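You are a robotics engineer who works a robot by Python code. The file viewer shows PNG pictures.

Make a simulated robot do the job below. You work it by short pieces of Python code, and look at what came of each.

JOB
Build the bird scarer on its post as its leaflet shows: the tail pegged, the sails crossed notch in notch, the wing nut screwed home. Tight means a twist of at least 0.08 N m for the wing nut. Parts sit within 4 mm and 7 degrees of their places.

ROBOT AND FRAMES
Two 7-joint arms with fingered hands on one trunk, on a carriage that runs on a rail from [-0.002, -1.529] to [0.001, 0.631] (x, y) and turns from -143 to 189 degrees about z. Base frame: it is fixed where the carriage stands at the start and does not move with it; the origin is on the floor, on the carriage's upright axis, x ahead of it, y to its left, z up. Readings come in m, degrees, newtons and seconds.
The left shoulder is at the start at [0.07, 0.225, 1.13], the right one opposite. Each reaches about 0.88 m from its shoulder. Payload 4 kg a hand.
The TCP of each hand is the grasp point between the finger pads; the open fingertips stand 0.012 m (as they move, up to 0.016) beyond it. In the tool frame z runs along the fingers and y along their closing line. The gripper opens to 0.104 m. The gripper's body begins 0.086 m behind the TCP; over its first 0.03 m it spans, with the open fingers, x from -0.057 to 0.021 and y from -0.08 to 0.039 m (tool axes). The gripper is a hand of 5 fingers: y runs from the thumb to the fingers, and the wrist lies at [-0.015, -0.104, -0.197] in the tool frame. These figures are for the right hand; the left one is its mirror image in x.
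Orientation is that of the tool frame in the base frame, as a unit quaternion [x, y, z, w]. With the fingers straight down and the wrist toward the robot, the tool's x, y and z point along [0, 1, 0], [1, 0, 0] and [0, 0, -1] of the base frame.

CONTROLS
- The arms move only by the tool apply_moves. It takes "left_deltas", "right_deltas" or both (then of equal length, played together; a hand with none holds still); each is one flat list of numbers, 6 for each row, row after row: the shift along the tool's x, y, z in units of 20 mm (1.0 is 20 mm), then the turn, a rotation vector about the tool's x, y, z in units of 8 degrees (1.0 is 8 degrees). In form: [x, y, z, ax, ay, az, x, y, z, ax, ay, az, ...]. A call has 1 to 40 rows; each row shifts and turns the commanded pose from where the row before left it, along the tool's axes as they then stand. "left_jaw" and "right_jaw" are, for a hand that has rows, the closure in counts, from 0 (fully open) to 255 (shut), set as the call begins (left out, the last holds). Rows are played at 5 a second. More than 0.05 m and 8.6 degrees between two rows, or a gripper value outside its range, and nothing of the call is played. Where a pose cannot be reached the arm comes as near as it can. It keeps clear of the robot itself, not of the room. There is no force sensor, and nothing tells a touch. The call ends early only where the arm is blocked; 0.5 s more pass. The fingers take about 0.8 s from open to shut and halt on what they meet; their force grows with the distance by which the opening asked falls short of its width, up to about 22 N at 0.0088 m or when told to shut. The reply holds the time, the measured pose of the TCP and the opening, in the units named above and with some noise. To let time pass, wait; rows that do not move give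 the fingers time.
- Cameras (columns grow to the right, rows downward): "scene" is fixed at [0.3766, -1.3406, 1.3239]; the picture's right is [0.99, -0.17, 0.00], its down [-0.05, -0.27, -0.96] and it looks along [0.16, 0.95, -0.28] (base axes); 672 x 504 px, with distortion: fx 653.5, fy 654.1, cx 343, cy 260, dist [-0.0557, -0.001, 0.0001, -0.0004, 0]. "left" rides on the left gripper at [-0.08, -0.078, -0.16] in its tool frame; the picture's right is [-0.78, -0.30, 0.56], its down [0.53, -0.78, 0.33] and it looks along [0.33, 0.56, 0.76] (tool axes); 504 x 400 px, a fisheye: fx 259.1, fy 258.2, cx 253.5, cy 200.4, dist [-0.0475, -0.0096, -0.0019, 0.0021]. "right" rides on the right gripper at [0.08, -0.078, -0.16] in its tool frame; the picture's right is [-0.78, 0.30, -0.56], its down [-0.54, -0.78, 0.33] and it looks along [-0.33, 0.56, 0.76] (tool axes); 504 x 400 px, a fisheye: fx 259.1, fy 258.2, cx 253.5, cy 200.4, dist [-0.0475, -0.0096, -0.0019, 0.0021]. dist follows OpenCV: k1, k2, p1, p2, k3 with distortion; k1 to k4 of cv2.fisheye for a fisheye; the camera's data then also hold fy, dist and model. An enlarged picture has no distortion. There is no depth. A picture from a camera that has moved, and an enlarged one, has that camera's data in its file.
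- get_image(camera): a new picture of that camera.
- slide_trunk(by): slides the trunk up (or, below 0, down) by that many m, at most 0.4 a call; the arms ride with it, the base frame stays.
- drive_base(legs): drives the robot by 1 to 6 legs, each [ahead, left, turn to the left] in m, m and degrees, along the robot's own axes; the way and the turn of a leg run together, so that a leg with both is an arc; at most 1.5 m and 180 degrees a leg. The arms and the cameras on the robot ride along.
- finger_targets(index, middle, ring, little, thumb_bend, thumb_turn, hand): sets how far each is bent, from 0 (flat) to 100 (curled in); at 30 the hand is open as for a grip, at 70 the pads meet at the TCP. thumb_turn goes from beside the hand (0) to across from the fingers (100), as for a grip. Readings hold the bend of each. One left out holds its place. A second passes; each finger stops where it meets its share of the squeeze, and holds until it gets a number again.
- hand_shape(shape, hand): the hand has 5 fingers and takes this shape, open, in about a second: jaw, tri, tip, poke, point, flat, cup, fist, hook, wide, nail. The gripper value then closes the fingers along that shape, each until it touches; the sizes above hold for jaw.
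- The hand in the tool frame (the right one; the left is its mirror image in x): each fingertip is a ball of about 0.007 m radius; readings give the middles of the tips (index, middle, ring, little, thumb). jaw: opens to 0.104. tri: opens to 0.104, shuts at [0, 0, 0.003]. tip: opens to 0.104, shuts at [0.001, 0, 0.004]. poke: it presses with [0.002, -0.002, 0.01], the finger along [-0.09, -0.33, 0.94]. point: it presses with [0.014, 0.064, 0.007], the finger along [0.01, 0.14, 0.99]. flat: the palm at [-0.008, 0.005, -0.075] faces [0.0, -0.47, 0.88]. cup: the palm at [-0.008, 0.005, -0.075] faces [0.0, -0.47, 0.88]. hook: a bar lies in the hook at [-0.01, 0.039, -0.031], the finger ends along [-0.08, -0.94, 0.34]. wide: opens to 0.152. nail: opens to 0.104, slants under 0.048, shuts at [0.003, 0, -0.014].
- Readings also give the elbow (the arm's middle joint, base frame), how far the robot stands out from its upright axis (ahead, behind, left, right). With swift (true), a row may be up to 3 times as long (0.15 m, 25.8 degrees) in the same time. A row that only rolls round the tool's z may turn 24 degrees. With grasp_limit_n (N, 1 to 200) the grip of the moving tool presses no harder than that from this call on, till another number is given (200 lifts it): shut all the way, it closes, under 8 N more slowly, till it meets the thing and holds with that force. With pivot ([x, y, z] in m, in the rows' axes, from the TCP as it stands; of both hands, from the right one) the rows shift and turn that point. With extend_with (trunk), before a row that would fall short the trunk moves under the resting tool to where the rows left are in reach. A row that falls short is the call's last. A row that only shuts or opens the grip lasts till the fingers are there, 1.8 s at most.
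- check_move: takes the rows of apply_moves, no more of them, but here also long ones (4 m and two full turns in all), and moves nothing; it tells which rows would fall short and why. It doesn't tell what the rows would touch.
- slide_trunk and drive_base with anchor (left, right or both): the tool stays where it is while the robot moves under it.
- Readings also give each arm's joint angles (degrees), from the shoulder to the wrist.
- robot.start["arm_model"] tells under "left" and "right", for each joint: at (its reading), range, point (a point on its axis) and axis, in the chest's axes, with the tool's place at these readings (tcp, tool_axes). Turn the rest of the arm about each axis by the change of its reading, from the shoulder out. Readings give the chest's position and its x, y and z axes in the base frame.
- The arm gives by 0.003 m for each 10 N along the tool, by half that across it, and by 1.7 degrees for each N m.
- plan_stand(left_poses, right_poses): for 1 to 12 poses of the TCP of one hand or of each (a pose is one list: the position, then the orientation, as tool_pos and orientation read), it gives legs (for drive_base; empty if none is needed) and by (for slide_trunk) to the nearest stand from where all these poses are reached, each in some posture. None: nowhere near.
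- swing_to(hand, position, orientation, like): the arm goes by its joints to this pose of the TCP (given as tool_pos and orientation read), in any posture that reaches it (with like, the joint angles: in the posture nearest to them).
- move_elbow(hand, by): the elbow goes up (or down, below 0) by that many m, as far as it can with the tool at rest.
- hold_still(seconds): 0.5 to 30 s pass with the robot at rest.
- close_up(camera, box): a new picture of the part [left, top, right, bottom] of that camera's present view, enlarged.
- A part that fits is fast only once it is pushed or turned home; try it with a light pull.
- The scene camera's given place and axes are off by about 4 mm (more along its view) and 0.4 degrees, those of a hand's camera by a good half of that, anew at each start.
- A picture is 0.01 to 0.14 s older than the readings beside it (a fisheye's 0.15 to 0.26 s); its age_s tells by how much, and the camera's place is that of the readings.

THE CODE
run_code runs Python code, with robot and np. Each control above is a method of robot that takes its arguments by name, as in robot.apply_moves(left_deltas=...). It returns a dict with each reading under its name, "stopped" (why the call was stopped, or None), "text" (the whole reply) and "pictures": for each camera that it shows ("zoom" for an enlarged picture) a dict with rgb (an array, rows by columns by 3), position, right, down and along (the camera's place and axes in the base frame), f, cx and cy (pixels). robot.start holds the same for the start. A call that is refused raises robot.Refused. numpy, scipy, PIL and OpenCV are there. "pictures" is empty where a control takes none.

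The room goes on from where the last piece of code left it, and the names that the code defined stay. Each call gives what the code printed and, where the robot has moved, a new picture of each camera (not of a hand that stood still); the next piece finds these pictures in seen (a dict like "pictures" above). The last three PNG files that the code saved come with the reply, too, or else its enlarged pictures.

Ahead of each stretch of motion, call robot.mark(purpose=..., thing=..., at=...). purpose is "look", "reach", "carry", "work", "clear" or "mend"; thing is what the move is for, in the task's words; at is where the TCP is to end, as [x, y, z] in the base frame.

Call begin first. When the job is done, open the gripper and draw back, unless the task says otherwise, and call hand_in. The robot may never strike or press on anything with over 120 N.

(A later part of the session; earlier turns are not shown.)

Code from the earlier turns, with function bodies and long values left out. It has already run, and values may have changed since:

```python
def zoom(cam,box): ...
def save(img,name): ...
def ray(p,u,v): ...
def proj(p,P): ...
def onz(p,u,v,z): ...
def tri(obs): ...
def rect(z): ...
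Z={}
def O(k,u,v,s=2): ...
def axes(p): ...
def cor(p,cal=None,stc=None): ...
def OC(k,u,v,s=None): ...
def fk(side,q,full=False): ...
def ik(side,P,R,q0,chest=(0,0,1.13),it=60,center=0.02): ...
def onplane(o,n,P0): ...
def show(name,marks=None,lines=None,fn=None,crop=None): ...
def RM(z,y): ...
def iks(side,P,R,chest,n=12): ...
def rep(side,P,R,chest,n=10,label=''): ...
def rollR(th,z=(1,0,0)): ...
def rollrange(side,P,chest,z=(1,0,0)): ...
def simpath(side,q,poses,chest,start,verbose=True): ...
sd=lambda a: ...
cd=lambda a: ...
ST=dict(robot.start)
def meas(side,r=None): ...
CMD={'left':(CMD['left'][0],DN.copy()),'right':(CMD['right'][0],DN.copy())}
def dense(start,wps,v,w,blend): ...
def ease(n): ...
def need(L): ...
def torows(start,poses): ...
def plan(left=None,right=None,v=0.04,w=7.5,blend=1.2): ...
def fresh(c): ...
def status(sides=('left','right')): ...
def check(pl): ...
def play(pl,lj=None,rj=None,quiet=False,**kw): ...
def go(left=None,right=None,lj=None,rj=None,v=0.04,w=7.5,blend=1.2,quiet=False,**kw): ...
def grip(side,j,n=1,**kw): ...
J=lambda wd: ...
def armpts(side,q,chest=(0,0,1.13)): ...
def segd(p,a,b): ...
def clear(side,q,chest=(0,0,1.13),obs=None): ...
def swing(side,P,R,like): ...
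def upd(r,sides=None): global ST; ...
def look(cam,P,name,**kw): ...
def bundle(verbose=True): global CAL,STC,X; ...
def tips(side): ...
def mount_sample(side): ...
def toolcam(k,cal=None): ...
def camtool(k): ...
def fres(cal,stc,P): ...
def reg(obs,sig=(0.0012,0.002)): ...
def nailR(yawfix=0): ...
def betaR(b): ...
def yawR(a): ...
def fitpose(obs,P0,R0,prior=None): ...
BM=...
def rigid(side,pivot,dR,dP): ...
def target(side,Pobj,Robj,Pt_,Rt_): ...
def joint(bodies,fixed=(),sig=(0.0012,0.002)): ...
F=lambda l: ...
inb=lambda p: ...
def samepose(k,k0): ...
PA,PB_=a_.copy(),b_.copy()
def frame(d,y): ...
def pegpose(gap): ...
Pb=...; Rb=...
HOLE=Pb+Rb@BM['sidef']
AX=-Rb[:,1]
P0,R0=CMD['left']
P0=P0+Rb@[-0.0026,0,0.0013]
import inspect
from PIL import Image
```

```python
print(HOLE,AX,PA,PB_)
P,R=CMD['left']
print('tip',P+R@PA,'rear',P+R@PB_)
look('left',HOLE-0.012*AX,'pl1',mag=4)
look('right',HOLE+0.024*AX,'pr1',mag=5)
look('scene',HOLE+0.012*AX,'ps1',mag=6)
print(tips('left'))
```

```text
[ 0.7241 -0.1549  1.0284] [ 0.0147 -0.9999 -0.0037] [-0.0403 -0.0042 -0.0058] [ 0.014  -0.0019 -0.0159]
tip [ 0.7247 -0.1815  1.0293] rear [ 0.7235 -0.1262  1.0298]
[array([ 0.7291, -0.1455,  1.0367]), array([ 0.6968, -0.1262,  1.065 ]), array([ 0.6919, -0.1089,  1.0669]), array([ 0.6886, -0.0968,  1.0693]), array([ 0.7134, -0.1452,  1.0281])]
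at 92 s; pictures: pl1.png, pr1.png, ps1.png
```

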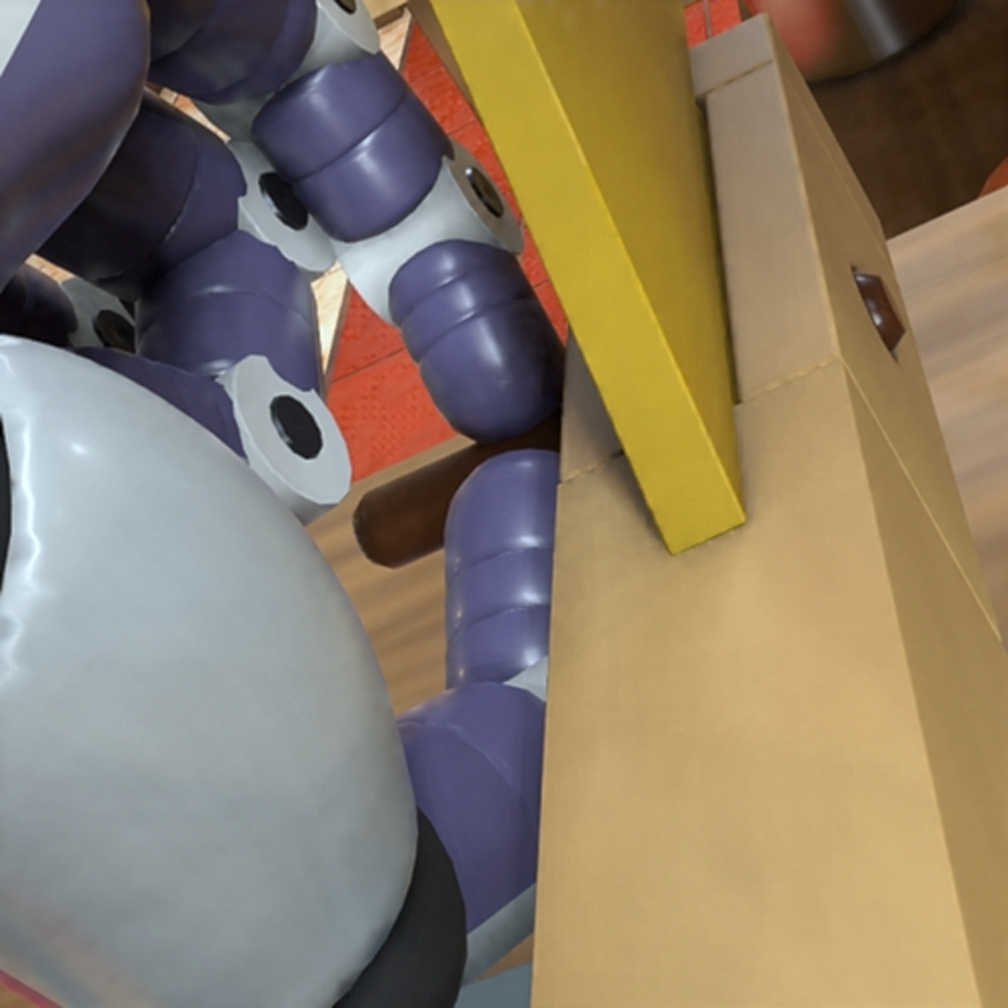

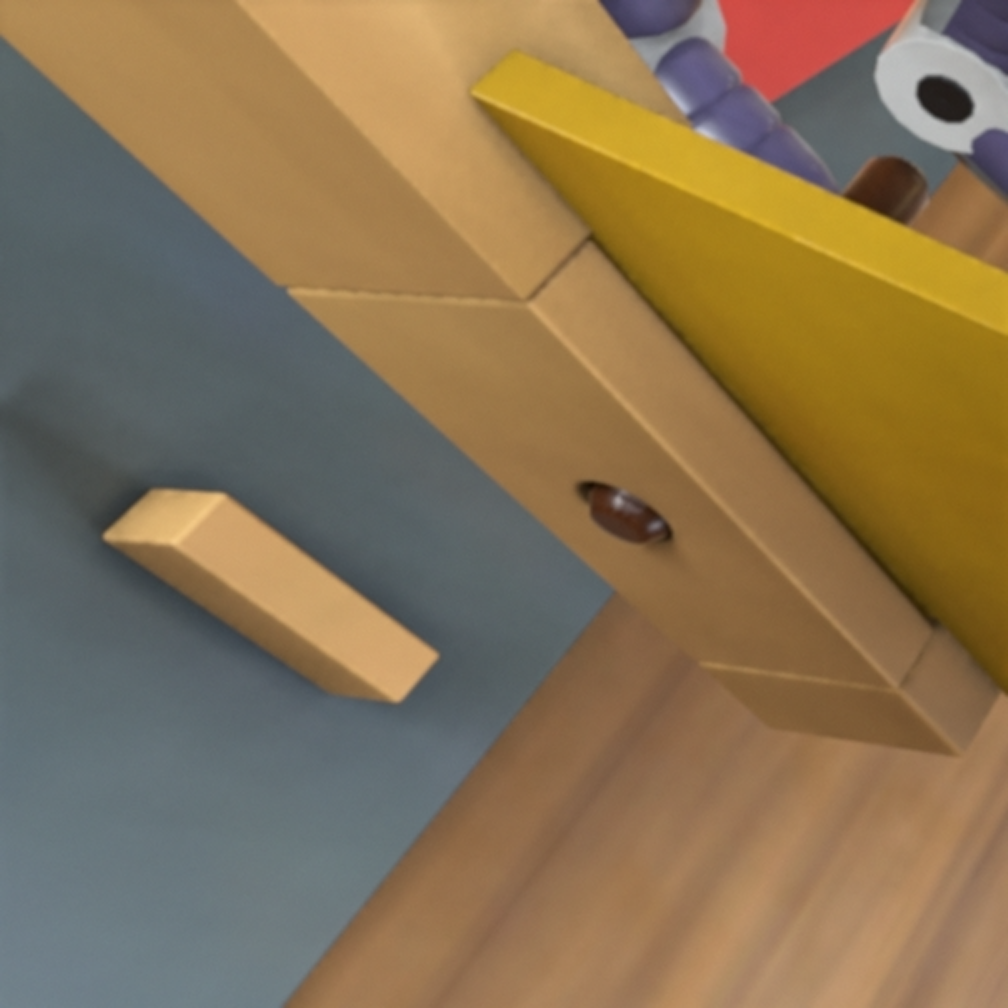

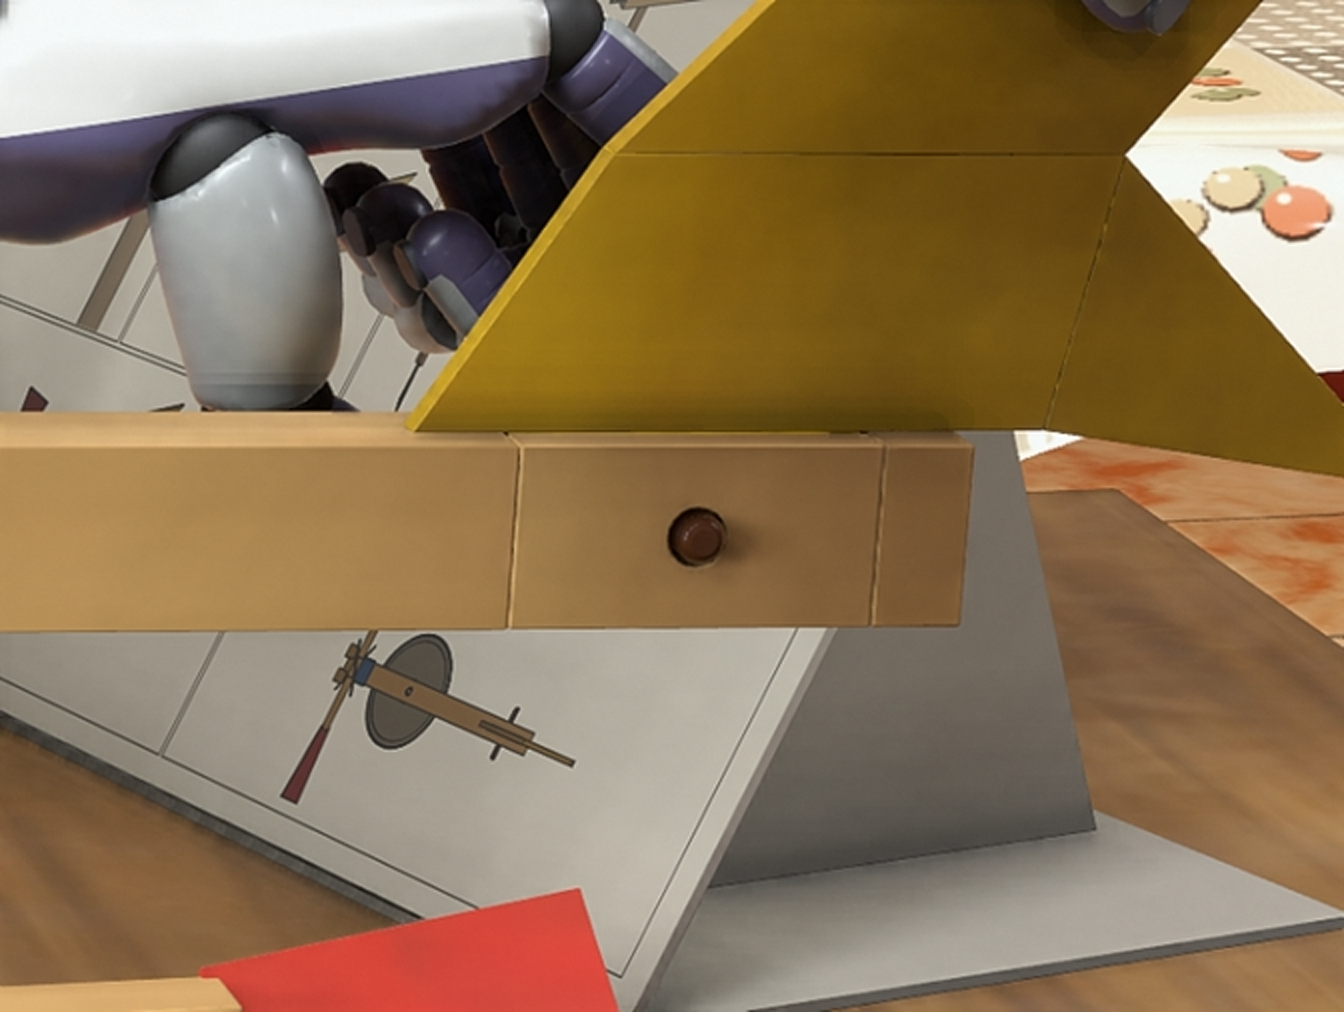

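```python
P,R=CMD['left']
P1=P-AX*0.029
robot.mark(purpose='reach',thing='peg',at=[float(v) for v in P1])
grip('left',J(0.018))
print(ST['left_gripper_width'],ST['left_fingertips'])
go(left=[(P1,R)],v=0.012,quiet=True)
print(meas('left')[0])
look('left',HOLE-0.02*AX,'pl2',mag=4)
look('right',HOLE+0.0*AX,'pr2',mag=4)
```

```text
left P [ 0.7315 -0.1436  1.0222] dP mm [-2.  -1.1  1.8] dR [-0.   0.2  0. ] w 0.0176 q [ 87.  -2. -88.  69.  16. -66.  91.] elb [0.4114, 0.1916, 1.1156]
t 92.9 chest [0.0, -0.0006, 1.1321] stopped None
0.0176 [[-0.0029, 0.016, -0.0137], [0.0087, -0.0035, -0.0476], [0.0248, -0.0074, -0.0563], [0.0358, -0.0083, -0.0627], [-0.0015, -0.0172, -0.0142]]
[ 0.7312 -0.1139  1.0207]
at 94 s; pictures: scene, left, pl2.png, pr2.png
```

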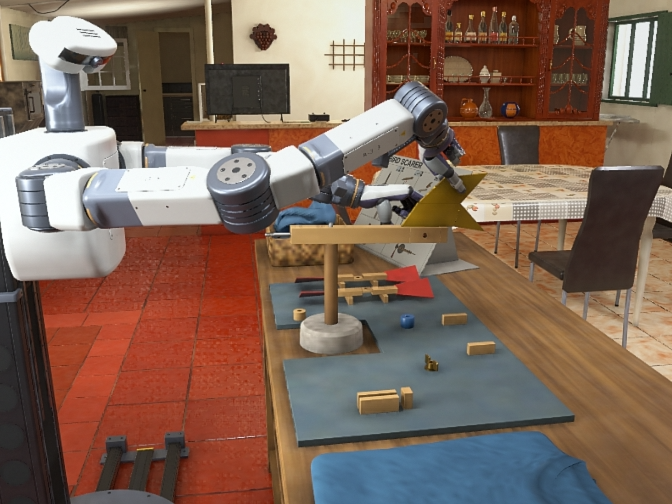

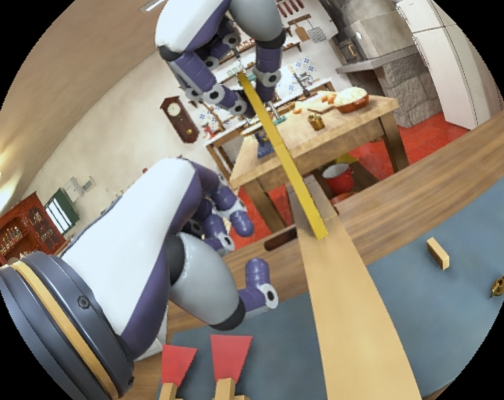

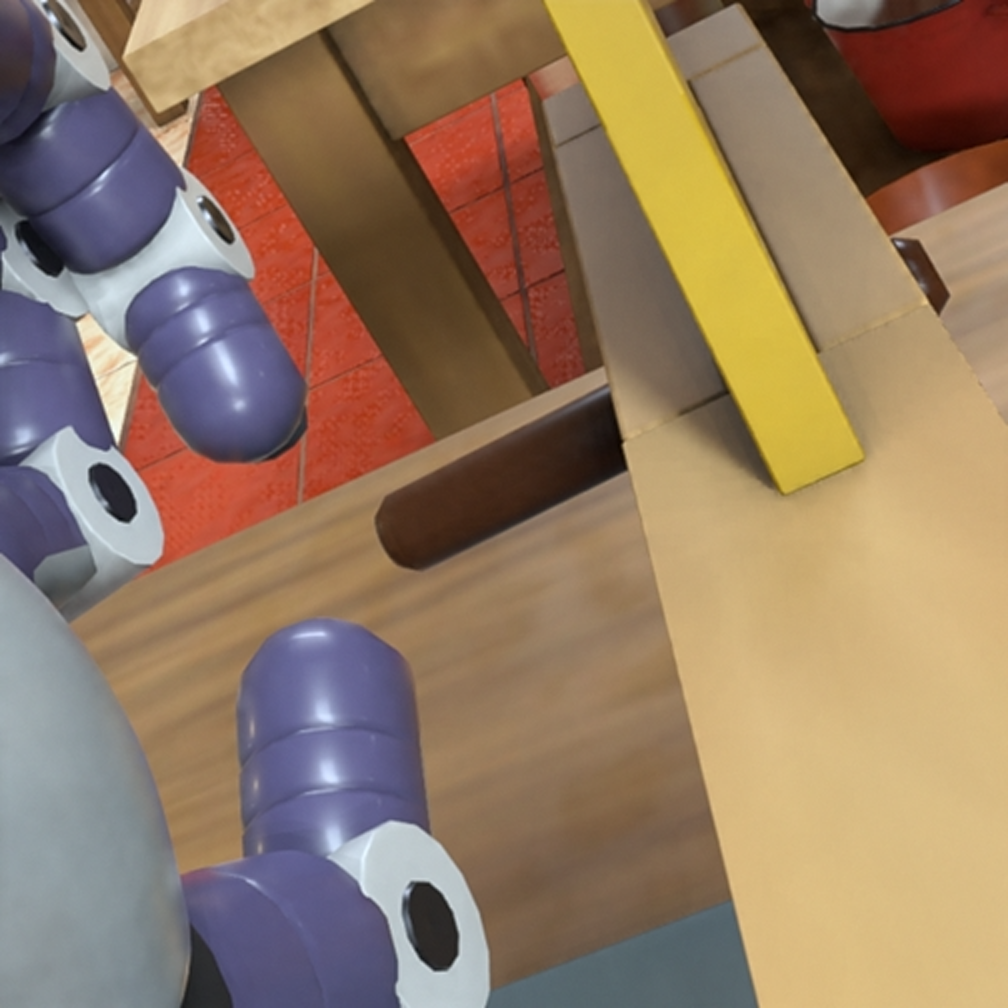

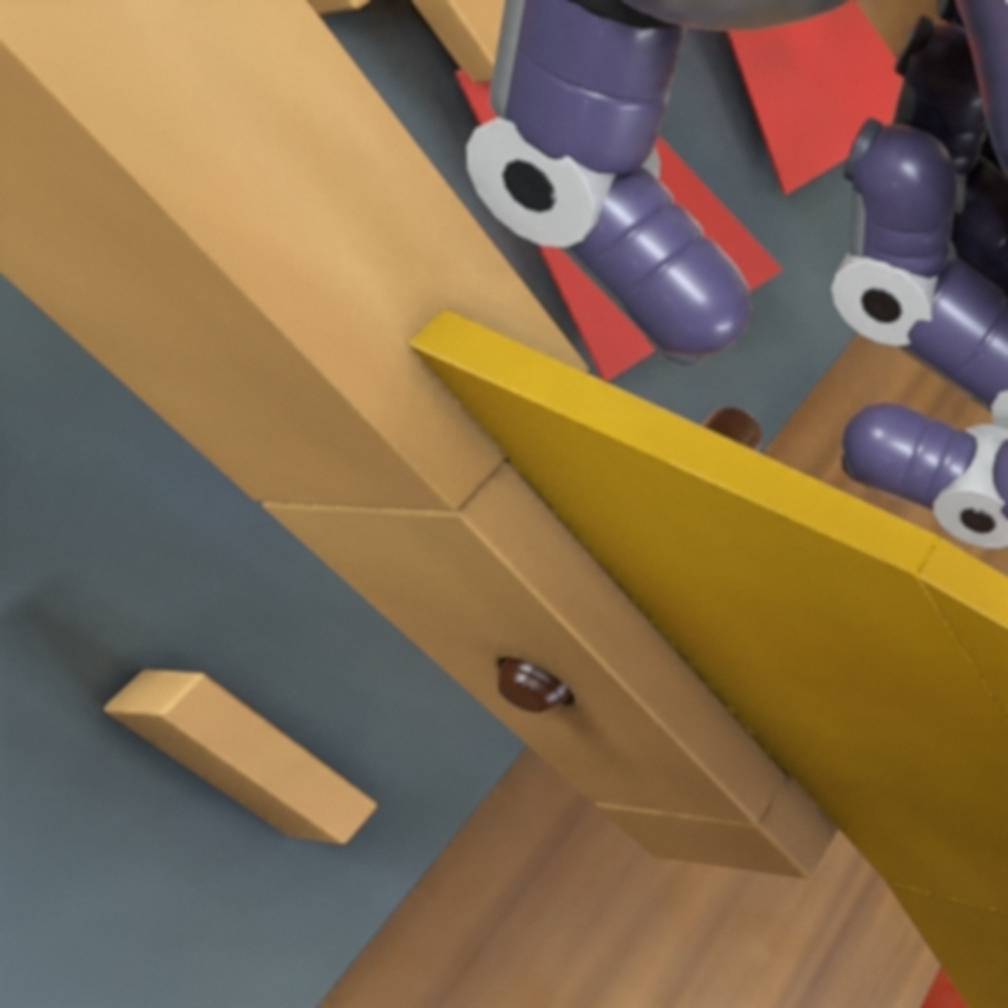

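```python
print(BM)
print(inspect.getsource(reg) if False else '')
def online(o,P0,d):
    a,v=o
    A=np.array([v,-d]).T
    s=np.linalg.lstsq(A,P0-a,rcond=None)[0]
    return s[1], np.linalg.norm(a+s[0]*v-(P0+s[1]*d))
o=OC('pl2',390,536); print(type(o),o)
```

```text
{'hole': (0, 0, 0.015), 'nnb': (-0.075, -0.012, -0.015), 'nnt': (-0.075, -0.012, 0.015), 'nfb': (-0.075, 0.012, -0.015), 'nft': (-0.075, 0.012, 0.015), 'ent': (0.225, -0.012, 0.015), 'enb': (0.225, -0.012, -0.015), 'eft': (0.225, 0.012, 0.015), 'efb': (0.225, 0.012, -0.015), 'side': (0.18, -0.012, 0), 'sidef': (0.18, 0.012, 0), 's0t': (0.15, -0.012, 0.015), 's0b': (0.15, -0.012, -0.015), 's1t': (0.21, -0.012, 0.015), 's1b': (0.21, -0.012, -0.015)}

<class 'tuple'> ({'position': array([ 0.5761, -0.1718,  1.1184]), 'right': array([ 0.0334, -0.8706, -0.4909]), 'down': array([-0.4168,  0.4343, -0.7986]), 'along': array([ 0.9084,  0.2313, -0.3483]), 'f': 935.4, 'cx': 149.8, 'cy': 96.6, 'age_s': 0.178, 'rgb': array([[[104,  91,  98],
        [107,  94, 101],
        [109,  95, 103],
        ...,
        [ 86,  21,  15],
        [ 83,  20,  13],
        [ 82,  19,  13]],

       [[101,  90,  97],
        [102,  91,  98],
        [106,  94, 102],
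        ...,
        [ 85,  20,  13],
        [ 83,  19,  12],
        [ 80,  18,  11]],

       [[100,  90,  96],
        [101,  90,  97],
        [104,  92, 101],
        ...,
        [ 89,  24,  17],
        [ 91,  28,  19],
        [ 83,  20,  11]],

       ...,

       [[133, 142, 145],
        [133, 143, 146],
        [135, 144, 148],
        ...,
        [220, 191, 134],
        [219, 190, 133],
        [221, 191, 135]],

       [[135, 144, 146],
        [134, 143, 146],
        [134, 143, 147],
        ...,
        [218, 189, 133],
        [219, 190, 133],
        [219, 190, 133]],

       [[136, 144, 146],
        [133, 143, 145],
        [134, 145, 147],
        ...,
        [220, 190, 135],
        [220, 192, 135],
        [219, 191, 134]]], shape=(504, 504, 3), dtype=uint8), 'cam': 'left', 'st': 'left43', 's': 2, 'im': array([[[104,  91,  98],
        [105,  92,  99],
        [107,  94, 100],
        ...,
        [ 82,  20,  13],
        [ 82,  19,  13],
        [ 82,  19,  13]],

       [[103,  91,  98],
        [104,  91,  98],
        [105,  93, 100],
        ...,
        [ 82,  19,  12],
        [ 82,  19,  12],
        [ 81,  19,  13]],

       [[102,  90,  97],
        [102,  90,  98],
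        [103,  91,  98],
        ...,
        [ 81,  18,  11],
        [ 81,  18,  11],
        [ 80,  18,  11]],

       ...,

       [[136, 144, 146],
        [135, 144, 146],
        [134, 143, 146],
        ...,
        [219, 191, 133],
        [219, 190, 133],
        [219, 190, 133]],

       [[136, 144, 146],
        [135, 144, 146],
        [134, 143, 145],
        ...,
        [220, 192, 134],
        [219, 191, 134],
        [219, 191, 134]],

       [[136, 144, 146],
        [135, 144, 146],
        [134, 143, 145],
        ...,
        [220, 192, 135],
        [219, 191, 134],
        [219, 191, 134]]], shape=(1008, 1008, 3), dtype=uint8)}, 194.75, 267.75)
at 94 s; pictures: none, as the robot has not moved
```

```python
def beampt(k,Pb_=None,Rb_=None):
    Pb_=Pb if Pb_ is None else Pb_; Rb_=Rb if Rb_ is None else Rb_
    l=np.array(BM[k] if isinstance(k,str) else k,float); return Pb_+Rb_@l
def inplane(name,u,v,ax,val):
    # ray hits the beam-frame plane coordinate[ax]=val ; returns beam-frame point
    p=onplane(OC(name,u,v),Rb[:,ax],Pb+Rb[:,ax]*val)
    return Rb.T@(p-Pb)
for nm,uv,ax,val in [('s0t left',(624,442),2,0.015),('s0t right',(924,306),2,0.015),('eft',(541,101),2,0.015),('ent',(742,6),2,0.015),('rear',(388,538),0,0.18),('tip',(932,268),0,0.18)]:
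    print(nm,np.round(inplane('pl2',*uv,ax,val)*1000,1))
for nm,uv,ax,val in [('s0t right',(461,512),2,0.015),('s0b',(264,503),2,-0.015),('ent',(839,833),2,0.015),('tip',(521,692),0,0.18),('tipz',(521,692),2,0.0),('hole',(535,680),1,-0.012)]:
    print(nm,np.round(inplane('pr2',*uv,ax,val)*1000,1))
```

```text
s0t left [149.1  14.5  15. ]
s0t right [149.2  -8.8  15. ]
eft [223.6  14.6  15. ]
ent [222.2  -9.1  15. ]
rear [180.   42.9  -1.9]
tip [180.  -12.4   0.4]
s0t right [151.5  -9.6  15. ]
s0b [151.7  -9.7 -15. ]
ent [226.2  -1.2  15. ]
tip [180.  -12.5   0.7]
tipz [180.5 -12.2  -0. ]
hole [177.8 -12.    4.5]
at 94 s; pictures: none, as the robot has not moved
```

```python
P,R=CMD['left']
Pm,Rm=meas('left')
mid=Pm+Rm@np.array([-0.0022,-0.0006,-0.014])
print('mid beam frame',Rb.T@(mid-Pb)*1000, [np.round(Rb.T@(t-Pb)*1000,1) for t in tips('left')])
print(np.array(proj(Z['pl2'],mid))*2)
P1=P-R[:,1]*0.002+AX*0.002
P2=P1+AX*0.0135
robot.mark(purpose='work',thing='peg',at=[float(v) for v in P2])
grip('left',255,grasp_limit_n=12)
print(ST['left_fingertips'])
go(left=[(P1,R),(P2,R)],v=0.004,quiet=True)
print(meas('left')[0])
look('left',HOLE+0.005*AX,'pl3',mag=4)
look('right',HOLE+0.02*AX,'pr3',mag=4)
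```

```text
mid beam frame [178.9351  53.041    3.3868] [array([192.3,  53. ,  13.2]), array([157.3,  69.4,  26.2]), array([150.1,  86.6,  28. ]), array([147.5,  98.7,  31. ]), array([165.6,  53.1,  -6.6])]
[[265.5104 505.5476]]
left P [ 0.7311 -0.1141  1.0208] dP mm [-2.  -0.6  0.3] dR [-0.1  0.3 -0.2] w 0.0 q [ 88.   3. -89.  74.  17. -66.  92.] elb [0.4094, 0.2252, 1.117]
t 95.4 chest [-0.0001, 0.0008, 1.1294] stopped None
[[-0.0048, 0.0053, -0.0133], [0.0087, -0.0035, -0.0476], [0.0248, -0.0074, -0.0563], [0.036, -0.0071, -0.0623], [-0.0017, -0.007, -0.0137]]
[ 0.7292 -0.1293  1.0199]
at 97 s; pictures: scene, left, pl3.png, pr3.png
```

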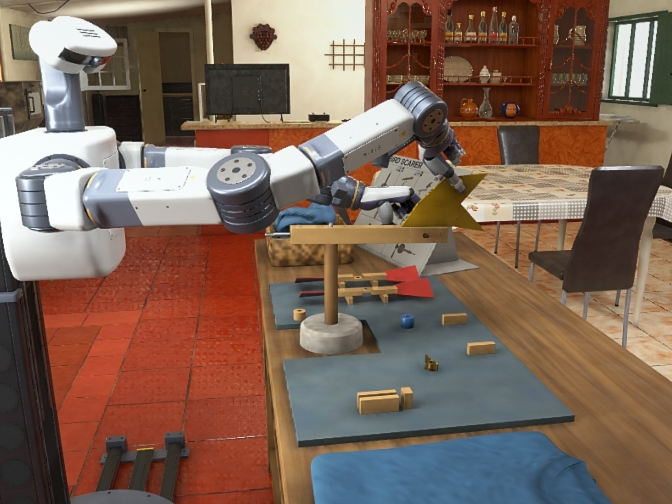

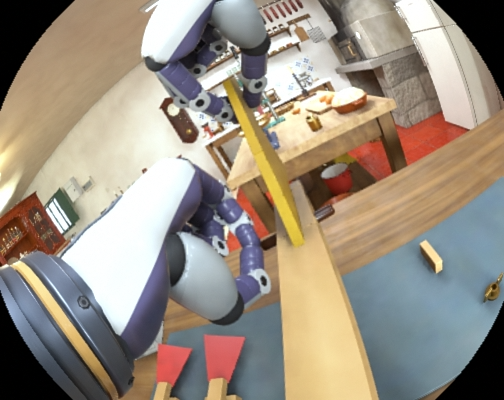

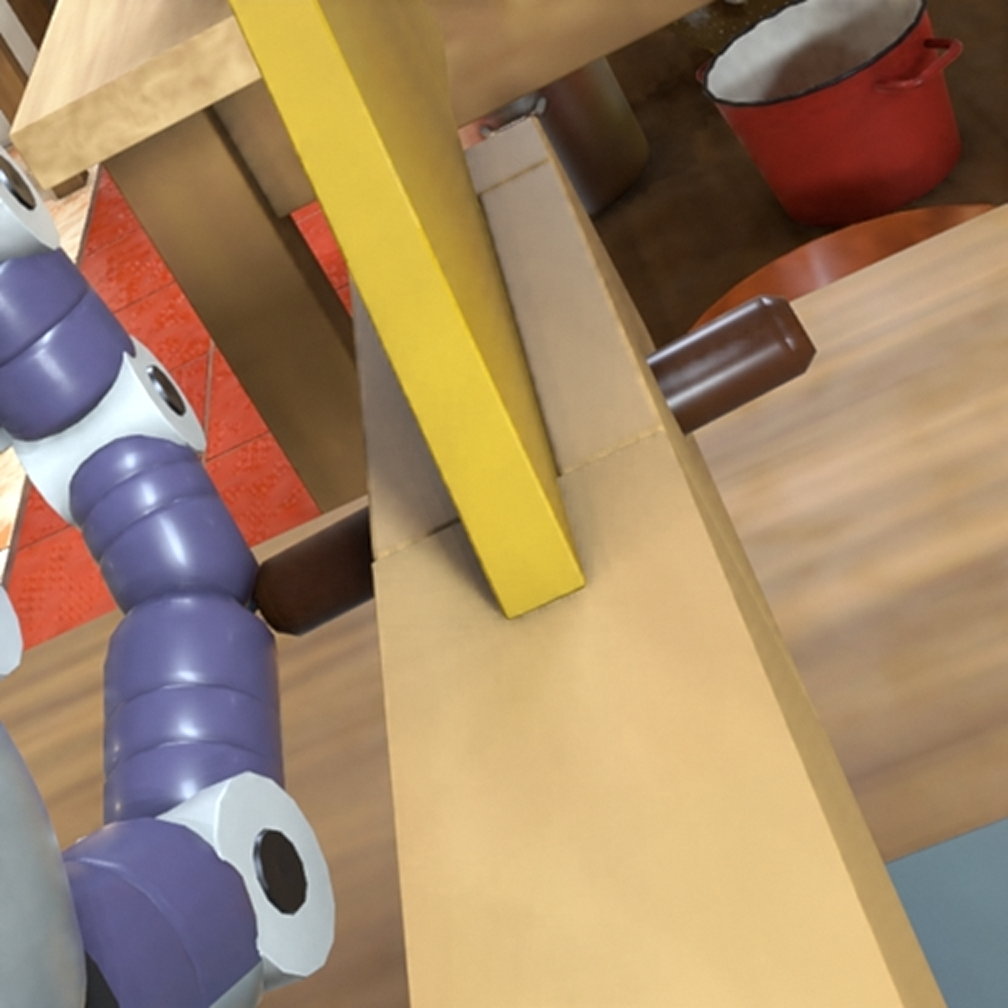

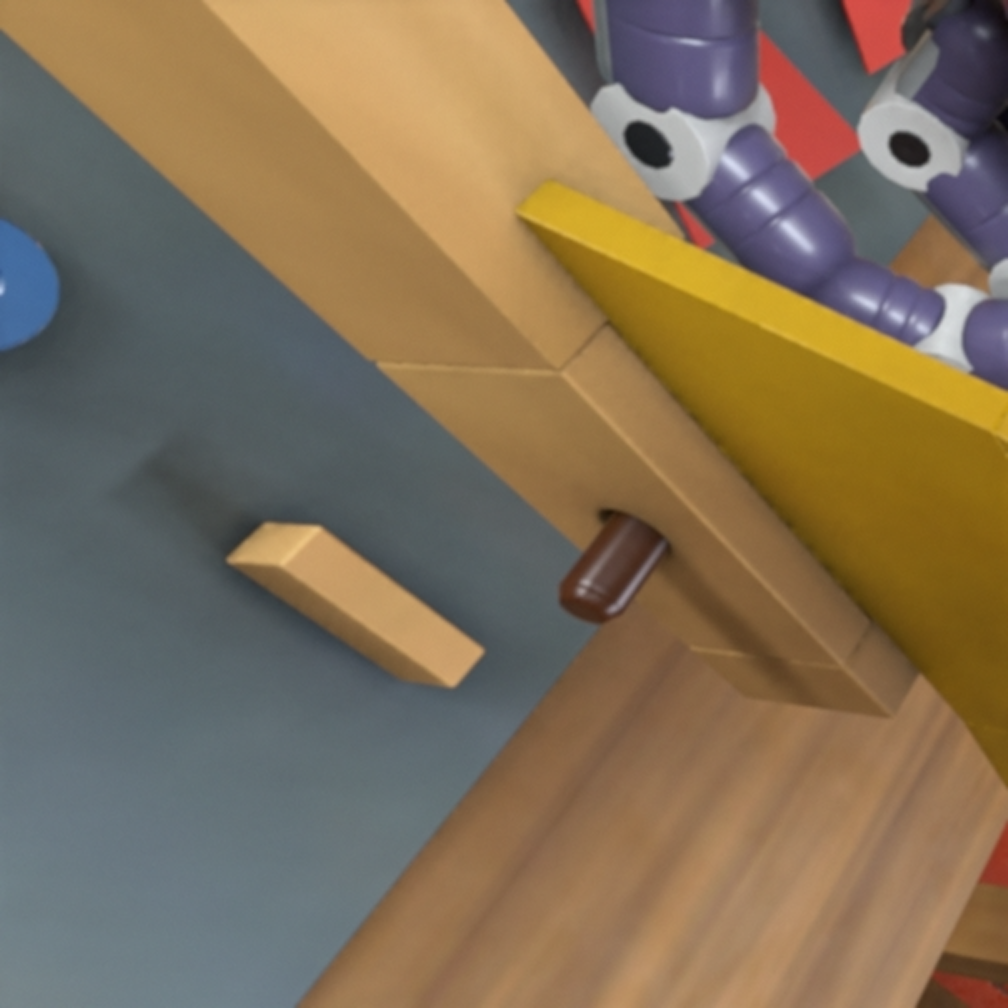

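```python
for nm,uv,ax,val in [('s0t left',(374,562),2,0.015),('s0t right',(665,429),2,0.015),('rear',(264,606),0,0.18),('tip',(795,326),0,0.18)]:
    print(nm,np.round(inplane('pl3',*uv,ax,val)*1000,1))
for nm,uv,ax,val in [('s0t right',(562,372),2,0.015),('s0b',(379,362),2,-0.015),('ent',(918,675),2,0.015),('tip',(584,602),0,0.181),('tipz',(584,602),2,0.0)]:
    print(nm,np.round(inplane('pr3',*uv,ax,val)*1000,1))
look('right',X['spacer']-[0,0,0.01],'spr',mag=6,marks=[X['spacer']])
look('scene',X['spacer']-[0,0,0.01],'sps',mag=6,marks=[X['spacer']])
look('scene',np.array([0.47,-0.17,1.035]),'nos',mag=6)
```

```text
s0t left [147.7  11.7  15. ]
s0t right [147.9 -12.2  15. ]
rear [180.   31.1  -2.7]
tip [180.  -25.2   0.9]
s0t right [151.2  -9.5  15. ]
s0b [151.4  -9.2 -15. ]
ent [225.7  -1.1  15. ]
tip [181.  -21.3   1.1]
tipz [181.8 -20.9   0. ]
at 97 s; pictures: spr.png, sps.png, nos.png
```

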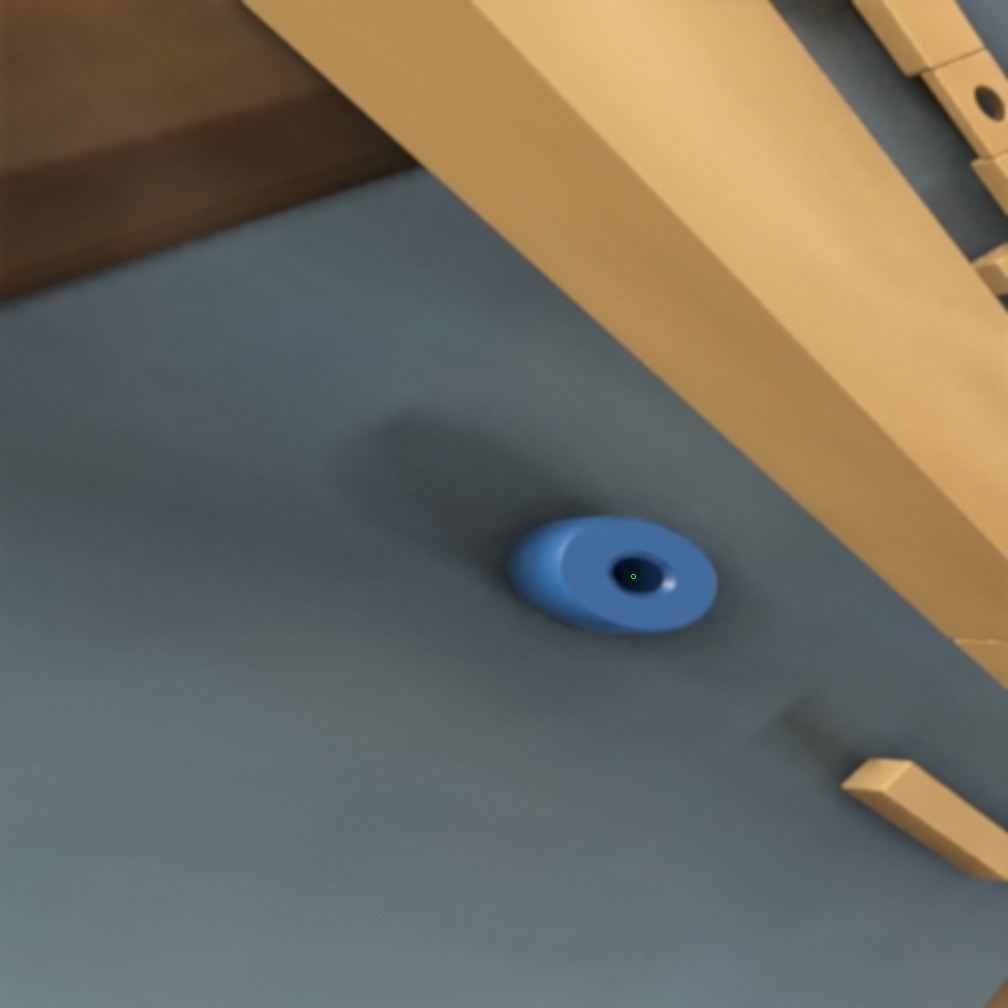

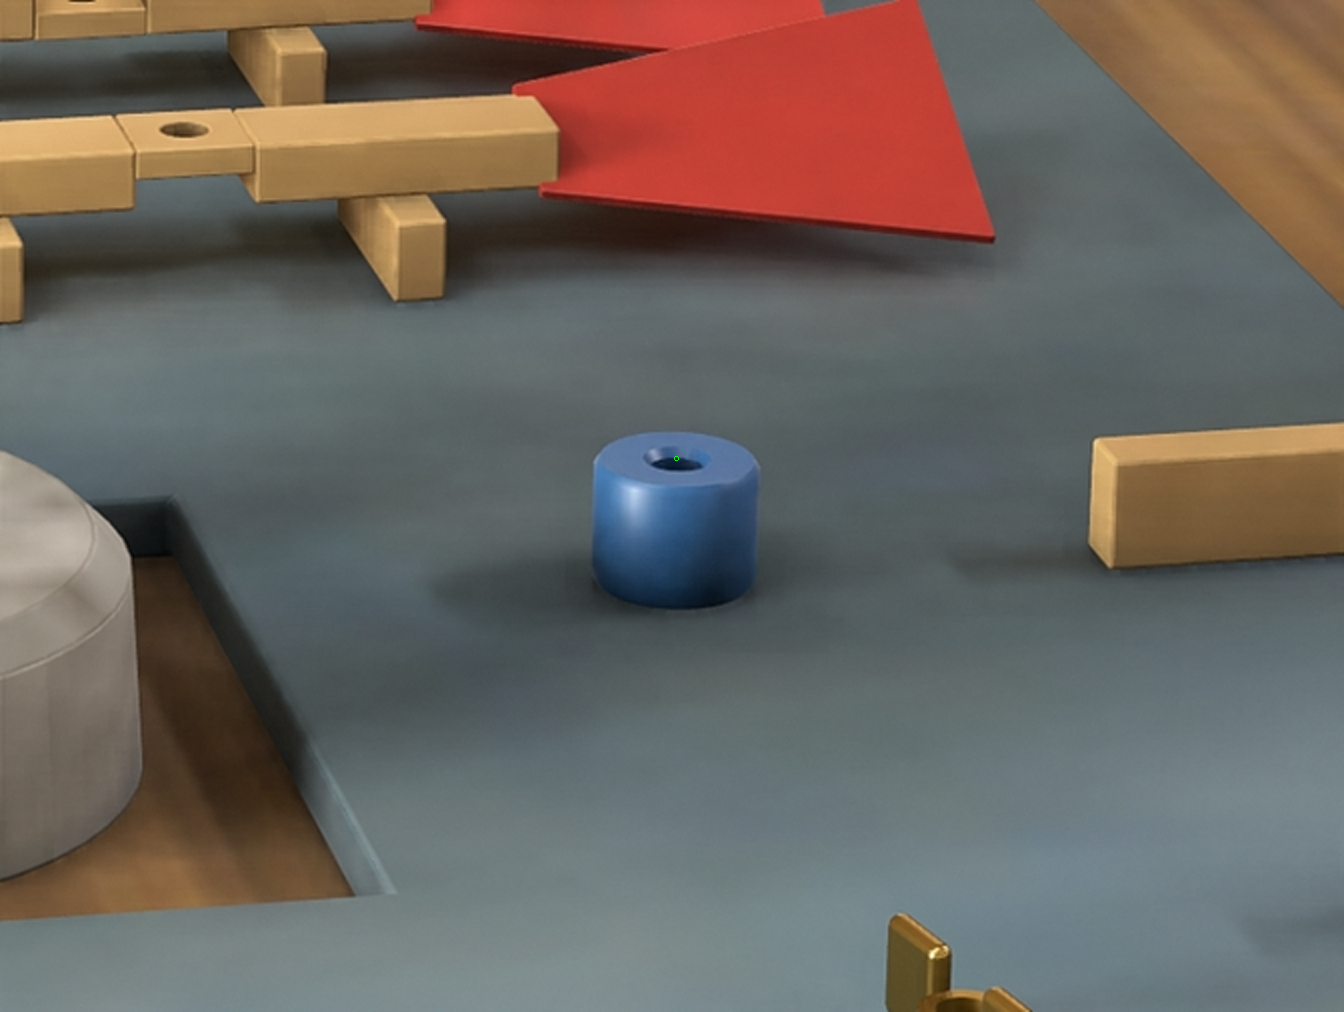

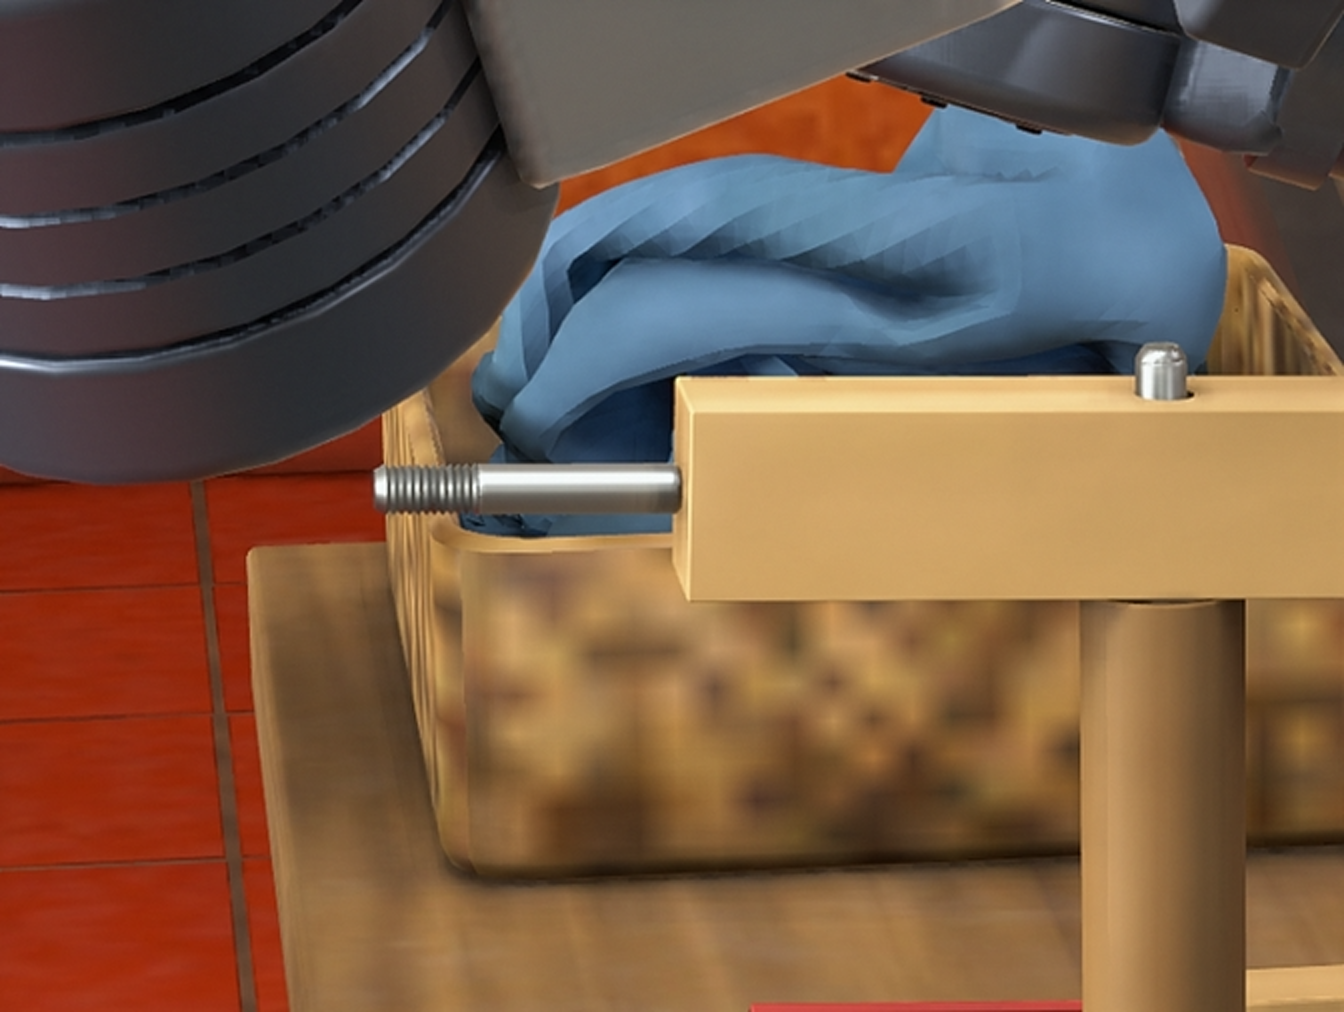

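```python
P,R=CMD['left']
P2=P+AX*0.0033
robot.mark(purpose='work',thing='peg',at=[float(v) for v in P2])
go(left=[(P2,R)],v=0.002,quiet=True)
print(meas('left')[0])
look('left',HOLE+0.005*AX,'pl4',mag=4)
look('right',HOLE+0.02*AX,'pr4',mag=4)
```

```text
[ 0.7304 -0.1339  1.0192]
at 98 s; pictures: scene, left, pl4.png, pr4.png
```

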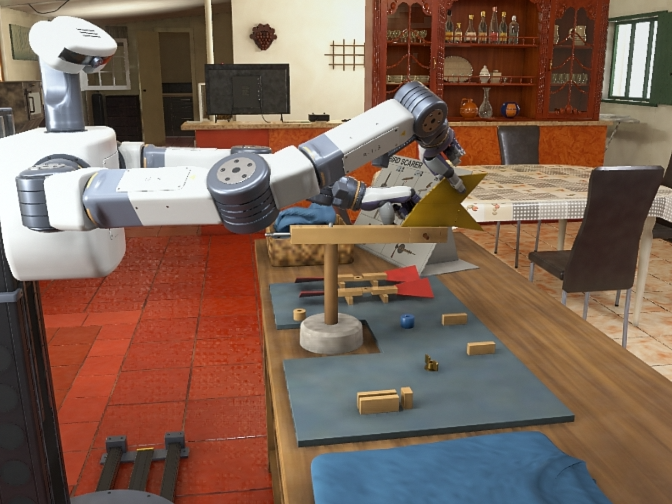

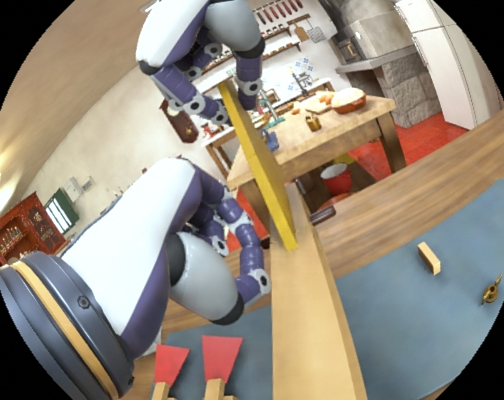

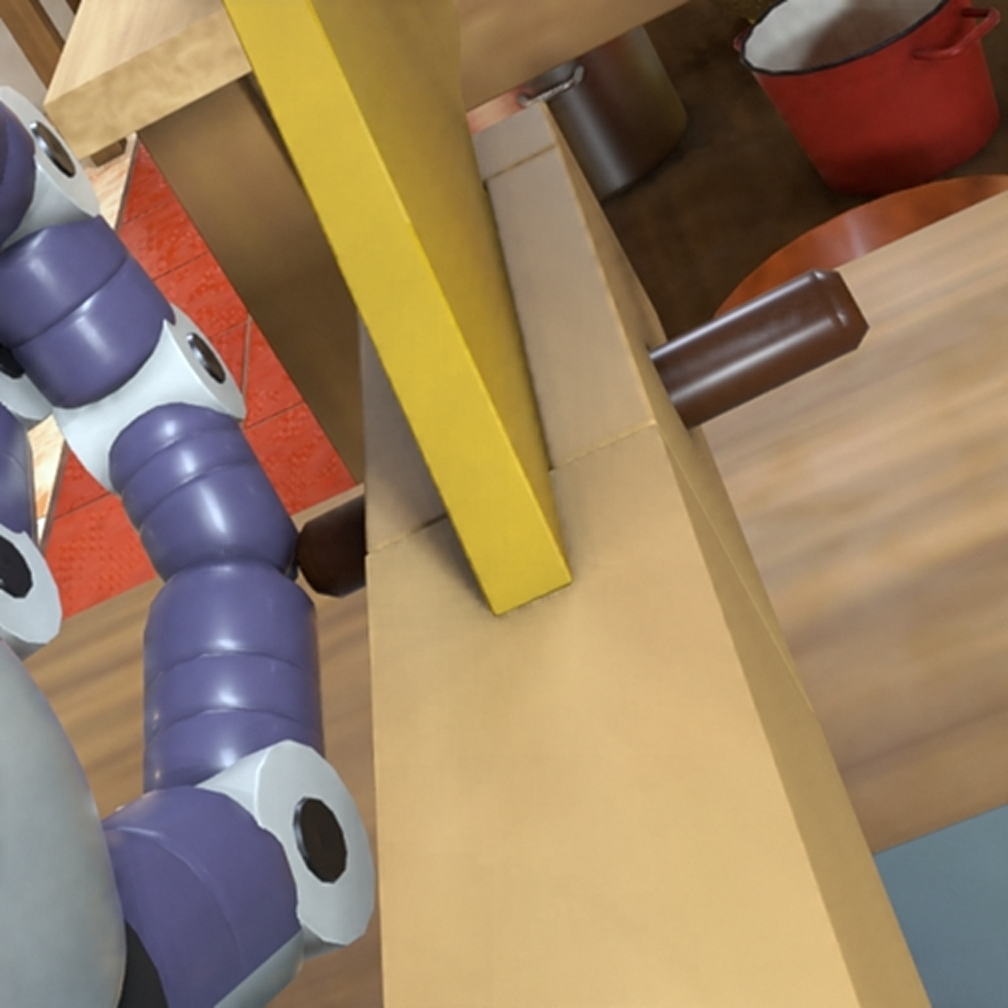

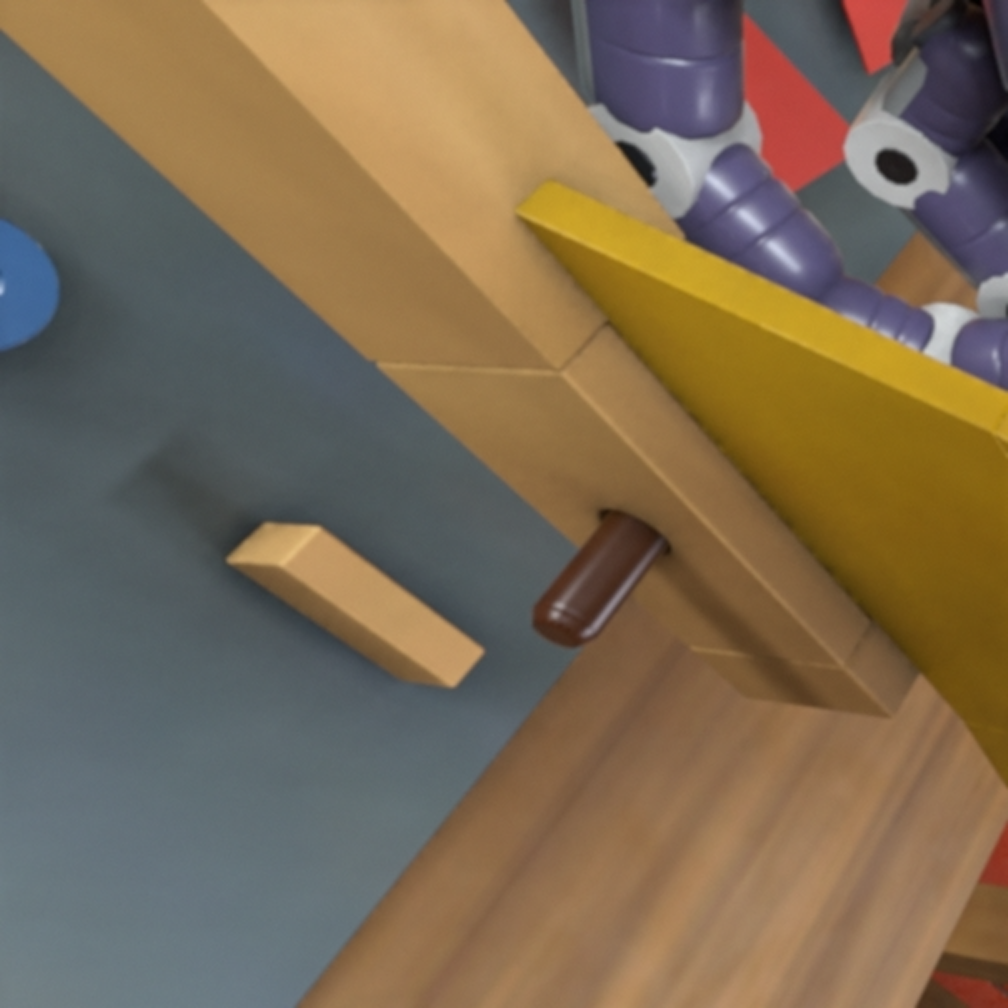

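```python
for nm,uv,ax,val in [('s0t left',(367,555),2,0.015),('s0t right',(656,422),2,0.015),('rear',(306,566),0,0.18),('tip',(848,300),0,0.18)]:
    print(nm,np.round(inplane('pl4',*uv,ax,val)*1000,1))
print(np.round(inplane('pr4',556,626,0,0.181)*1000,1))
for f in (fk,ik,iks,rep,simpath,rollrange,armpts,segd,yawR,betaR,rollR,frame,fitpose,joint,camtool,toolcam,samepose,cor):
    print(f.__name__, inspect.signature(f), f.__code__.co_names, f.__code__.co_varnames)
for j in robot.start['arm_model']['left']['joints'] if 'joints' in robot.start['arm_model']['left'] else [robot.start['arm_model']['left']]: print(j)
```

```text
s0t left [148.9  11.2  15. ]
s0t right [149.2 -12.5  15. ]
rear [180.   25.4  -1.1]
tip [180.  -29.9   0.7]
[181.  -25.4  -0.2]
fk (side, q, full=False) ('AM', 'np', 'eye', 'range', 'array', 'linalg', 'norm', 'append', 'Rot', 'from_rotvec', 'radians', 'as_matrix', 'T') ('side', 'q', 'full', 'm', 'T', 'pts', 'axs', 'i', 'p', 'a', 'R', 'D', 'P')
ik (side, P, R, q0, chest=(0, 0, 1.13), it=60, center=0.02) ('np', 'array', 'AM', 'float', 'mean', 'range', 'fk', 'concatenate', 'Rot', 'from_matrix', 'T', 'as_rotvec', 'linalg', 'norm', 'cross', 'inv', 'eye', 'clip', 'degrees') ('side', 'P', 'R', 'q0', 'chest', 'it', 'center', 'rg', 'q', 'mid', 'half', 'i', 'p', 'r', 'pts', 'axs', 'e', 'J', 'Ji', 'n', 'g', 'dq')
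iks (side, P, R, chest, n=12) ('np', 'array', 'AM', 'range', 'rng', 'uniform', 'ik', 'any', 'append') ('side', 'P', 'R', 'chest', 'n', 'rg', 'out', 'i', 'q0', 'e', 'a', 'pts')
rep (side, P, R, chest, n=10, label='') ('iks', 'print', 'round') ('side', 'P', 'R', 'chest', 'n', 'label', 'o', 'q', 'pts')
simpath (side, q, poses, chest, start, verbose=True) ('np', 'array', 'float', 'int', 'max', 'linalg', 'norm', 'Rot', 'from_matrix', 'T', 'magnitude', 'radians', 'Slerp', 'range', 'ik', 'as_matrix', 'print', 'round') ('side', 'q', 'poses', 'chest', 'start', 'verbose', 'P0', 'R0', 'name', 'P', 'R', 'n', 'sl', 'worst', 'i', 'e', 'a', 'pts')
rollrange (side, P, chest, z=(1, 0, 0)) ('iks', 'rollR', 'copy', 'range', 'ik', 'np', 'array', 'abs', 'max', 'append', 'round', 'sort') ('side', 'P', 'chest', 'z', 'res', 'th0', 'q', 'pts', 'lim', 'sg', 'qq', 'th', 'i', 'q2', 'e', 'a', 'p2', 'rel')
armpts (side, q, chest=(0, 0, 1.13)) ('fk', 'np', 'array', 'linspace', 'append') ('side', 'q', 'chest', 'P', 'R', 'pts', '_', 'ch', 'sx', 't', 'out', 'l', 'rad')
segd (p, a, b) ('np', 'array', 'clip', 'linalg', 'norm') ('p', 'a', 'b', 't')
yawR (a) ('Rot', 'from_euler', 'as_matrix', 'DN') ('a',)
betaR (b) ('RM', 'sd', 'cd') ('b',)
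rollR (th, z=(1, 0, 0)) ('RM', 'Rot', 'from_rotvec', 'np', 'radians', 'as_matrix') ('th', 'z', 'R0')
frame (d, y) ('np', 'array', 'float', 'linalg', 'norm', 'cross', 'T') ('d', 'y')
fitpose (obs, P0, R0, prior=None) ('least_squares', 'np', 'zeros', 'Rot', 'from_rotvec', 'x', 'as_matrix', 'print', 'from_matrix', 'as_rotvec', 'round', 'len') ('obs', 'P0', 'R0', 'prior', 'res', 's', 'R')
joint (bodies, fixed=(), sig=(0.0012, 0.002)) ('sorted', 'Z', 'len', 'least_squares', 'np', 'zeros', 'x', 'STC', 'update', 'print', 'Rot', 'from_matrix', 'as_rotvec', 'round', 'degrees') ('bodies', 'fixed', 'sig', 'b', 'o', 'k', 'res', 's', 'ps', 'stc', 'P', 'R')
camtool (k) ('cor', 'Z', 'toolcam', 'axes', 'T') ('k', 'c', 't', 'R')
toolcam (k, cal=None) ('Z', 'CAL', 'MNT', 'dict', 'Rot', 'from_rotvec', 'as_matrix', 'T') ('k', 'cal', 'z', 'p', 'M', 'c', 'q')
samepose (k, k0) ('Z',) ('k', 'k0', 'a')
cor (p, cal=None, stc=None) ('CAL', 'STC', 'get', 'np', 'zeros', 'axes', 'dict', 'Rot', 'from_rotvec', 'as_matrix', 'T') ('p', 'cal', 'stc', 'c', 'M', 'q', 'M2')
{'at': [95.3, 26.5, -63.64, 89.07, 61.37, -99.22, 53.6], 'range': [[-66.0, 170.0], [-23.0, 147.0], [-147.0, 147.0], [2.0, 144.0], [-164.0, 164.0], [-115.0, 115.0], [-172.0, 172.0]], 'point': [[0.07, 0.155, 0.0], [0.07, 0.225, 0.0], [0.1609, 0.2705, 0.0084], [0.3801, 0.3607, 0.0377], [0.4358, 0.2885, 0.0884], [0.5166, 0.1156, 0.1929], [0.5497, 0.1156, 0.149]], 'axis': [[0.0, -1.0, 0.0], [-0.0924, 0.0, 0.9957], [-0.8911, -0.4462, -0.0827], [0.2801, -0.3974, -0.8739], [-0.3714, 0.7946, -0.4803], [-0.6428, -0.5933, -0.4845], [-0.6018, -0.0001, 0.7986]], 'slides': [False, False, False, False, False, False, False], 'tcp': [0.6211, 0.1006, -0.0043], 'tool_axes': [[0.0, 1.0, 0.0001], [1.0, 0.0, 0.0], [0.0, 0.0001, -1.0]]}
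at 98 s; pictures: none, as the robot has not moved
```

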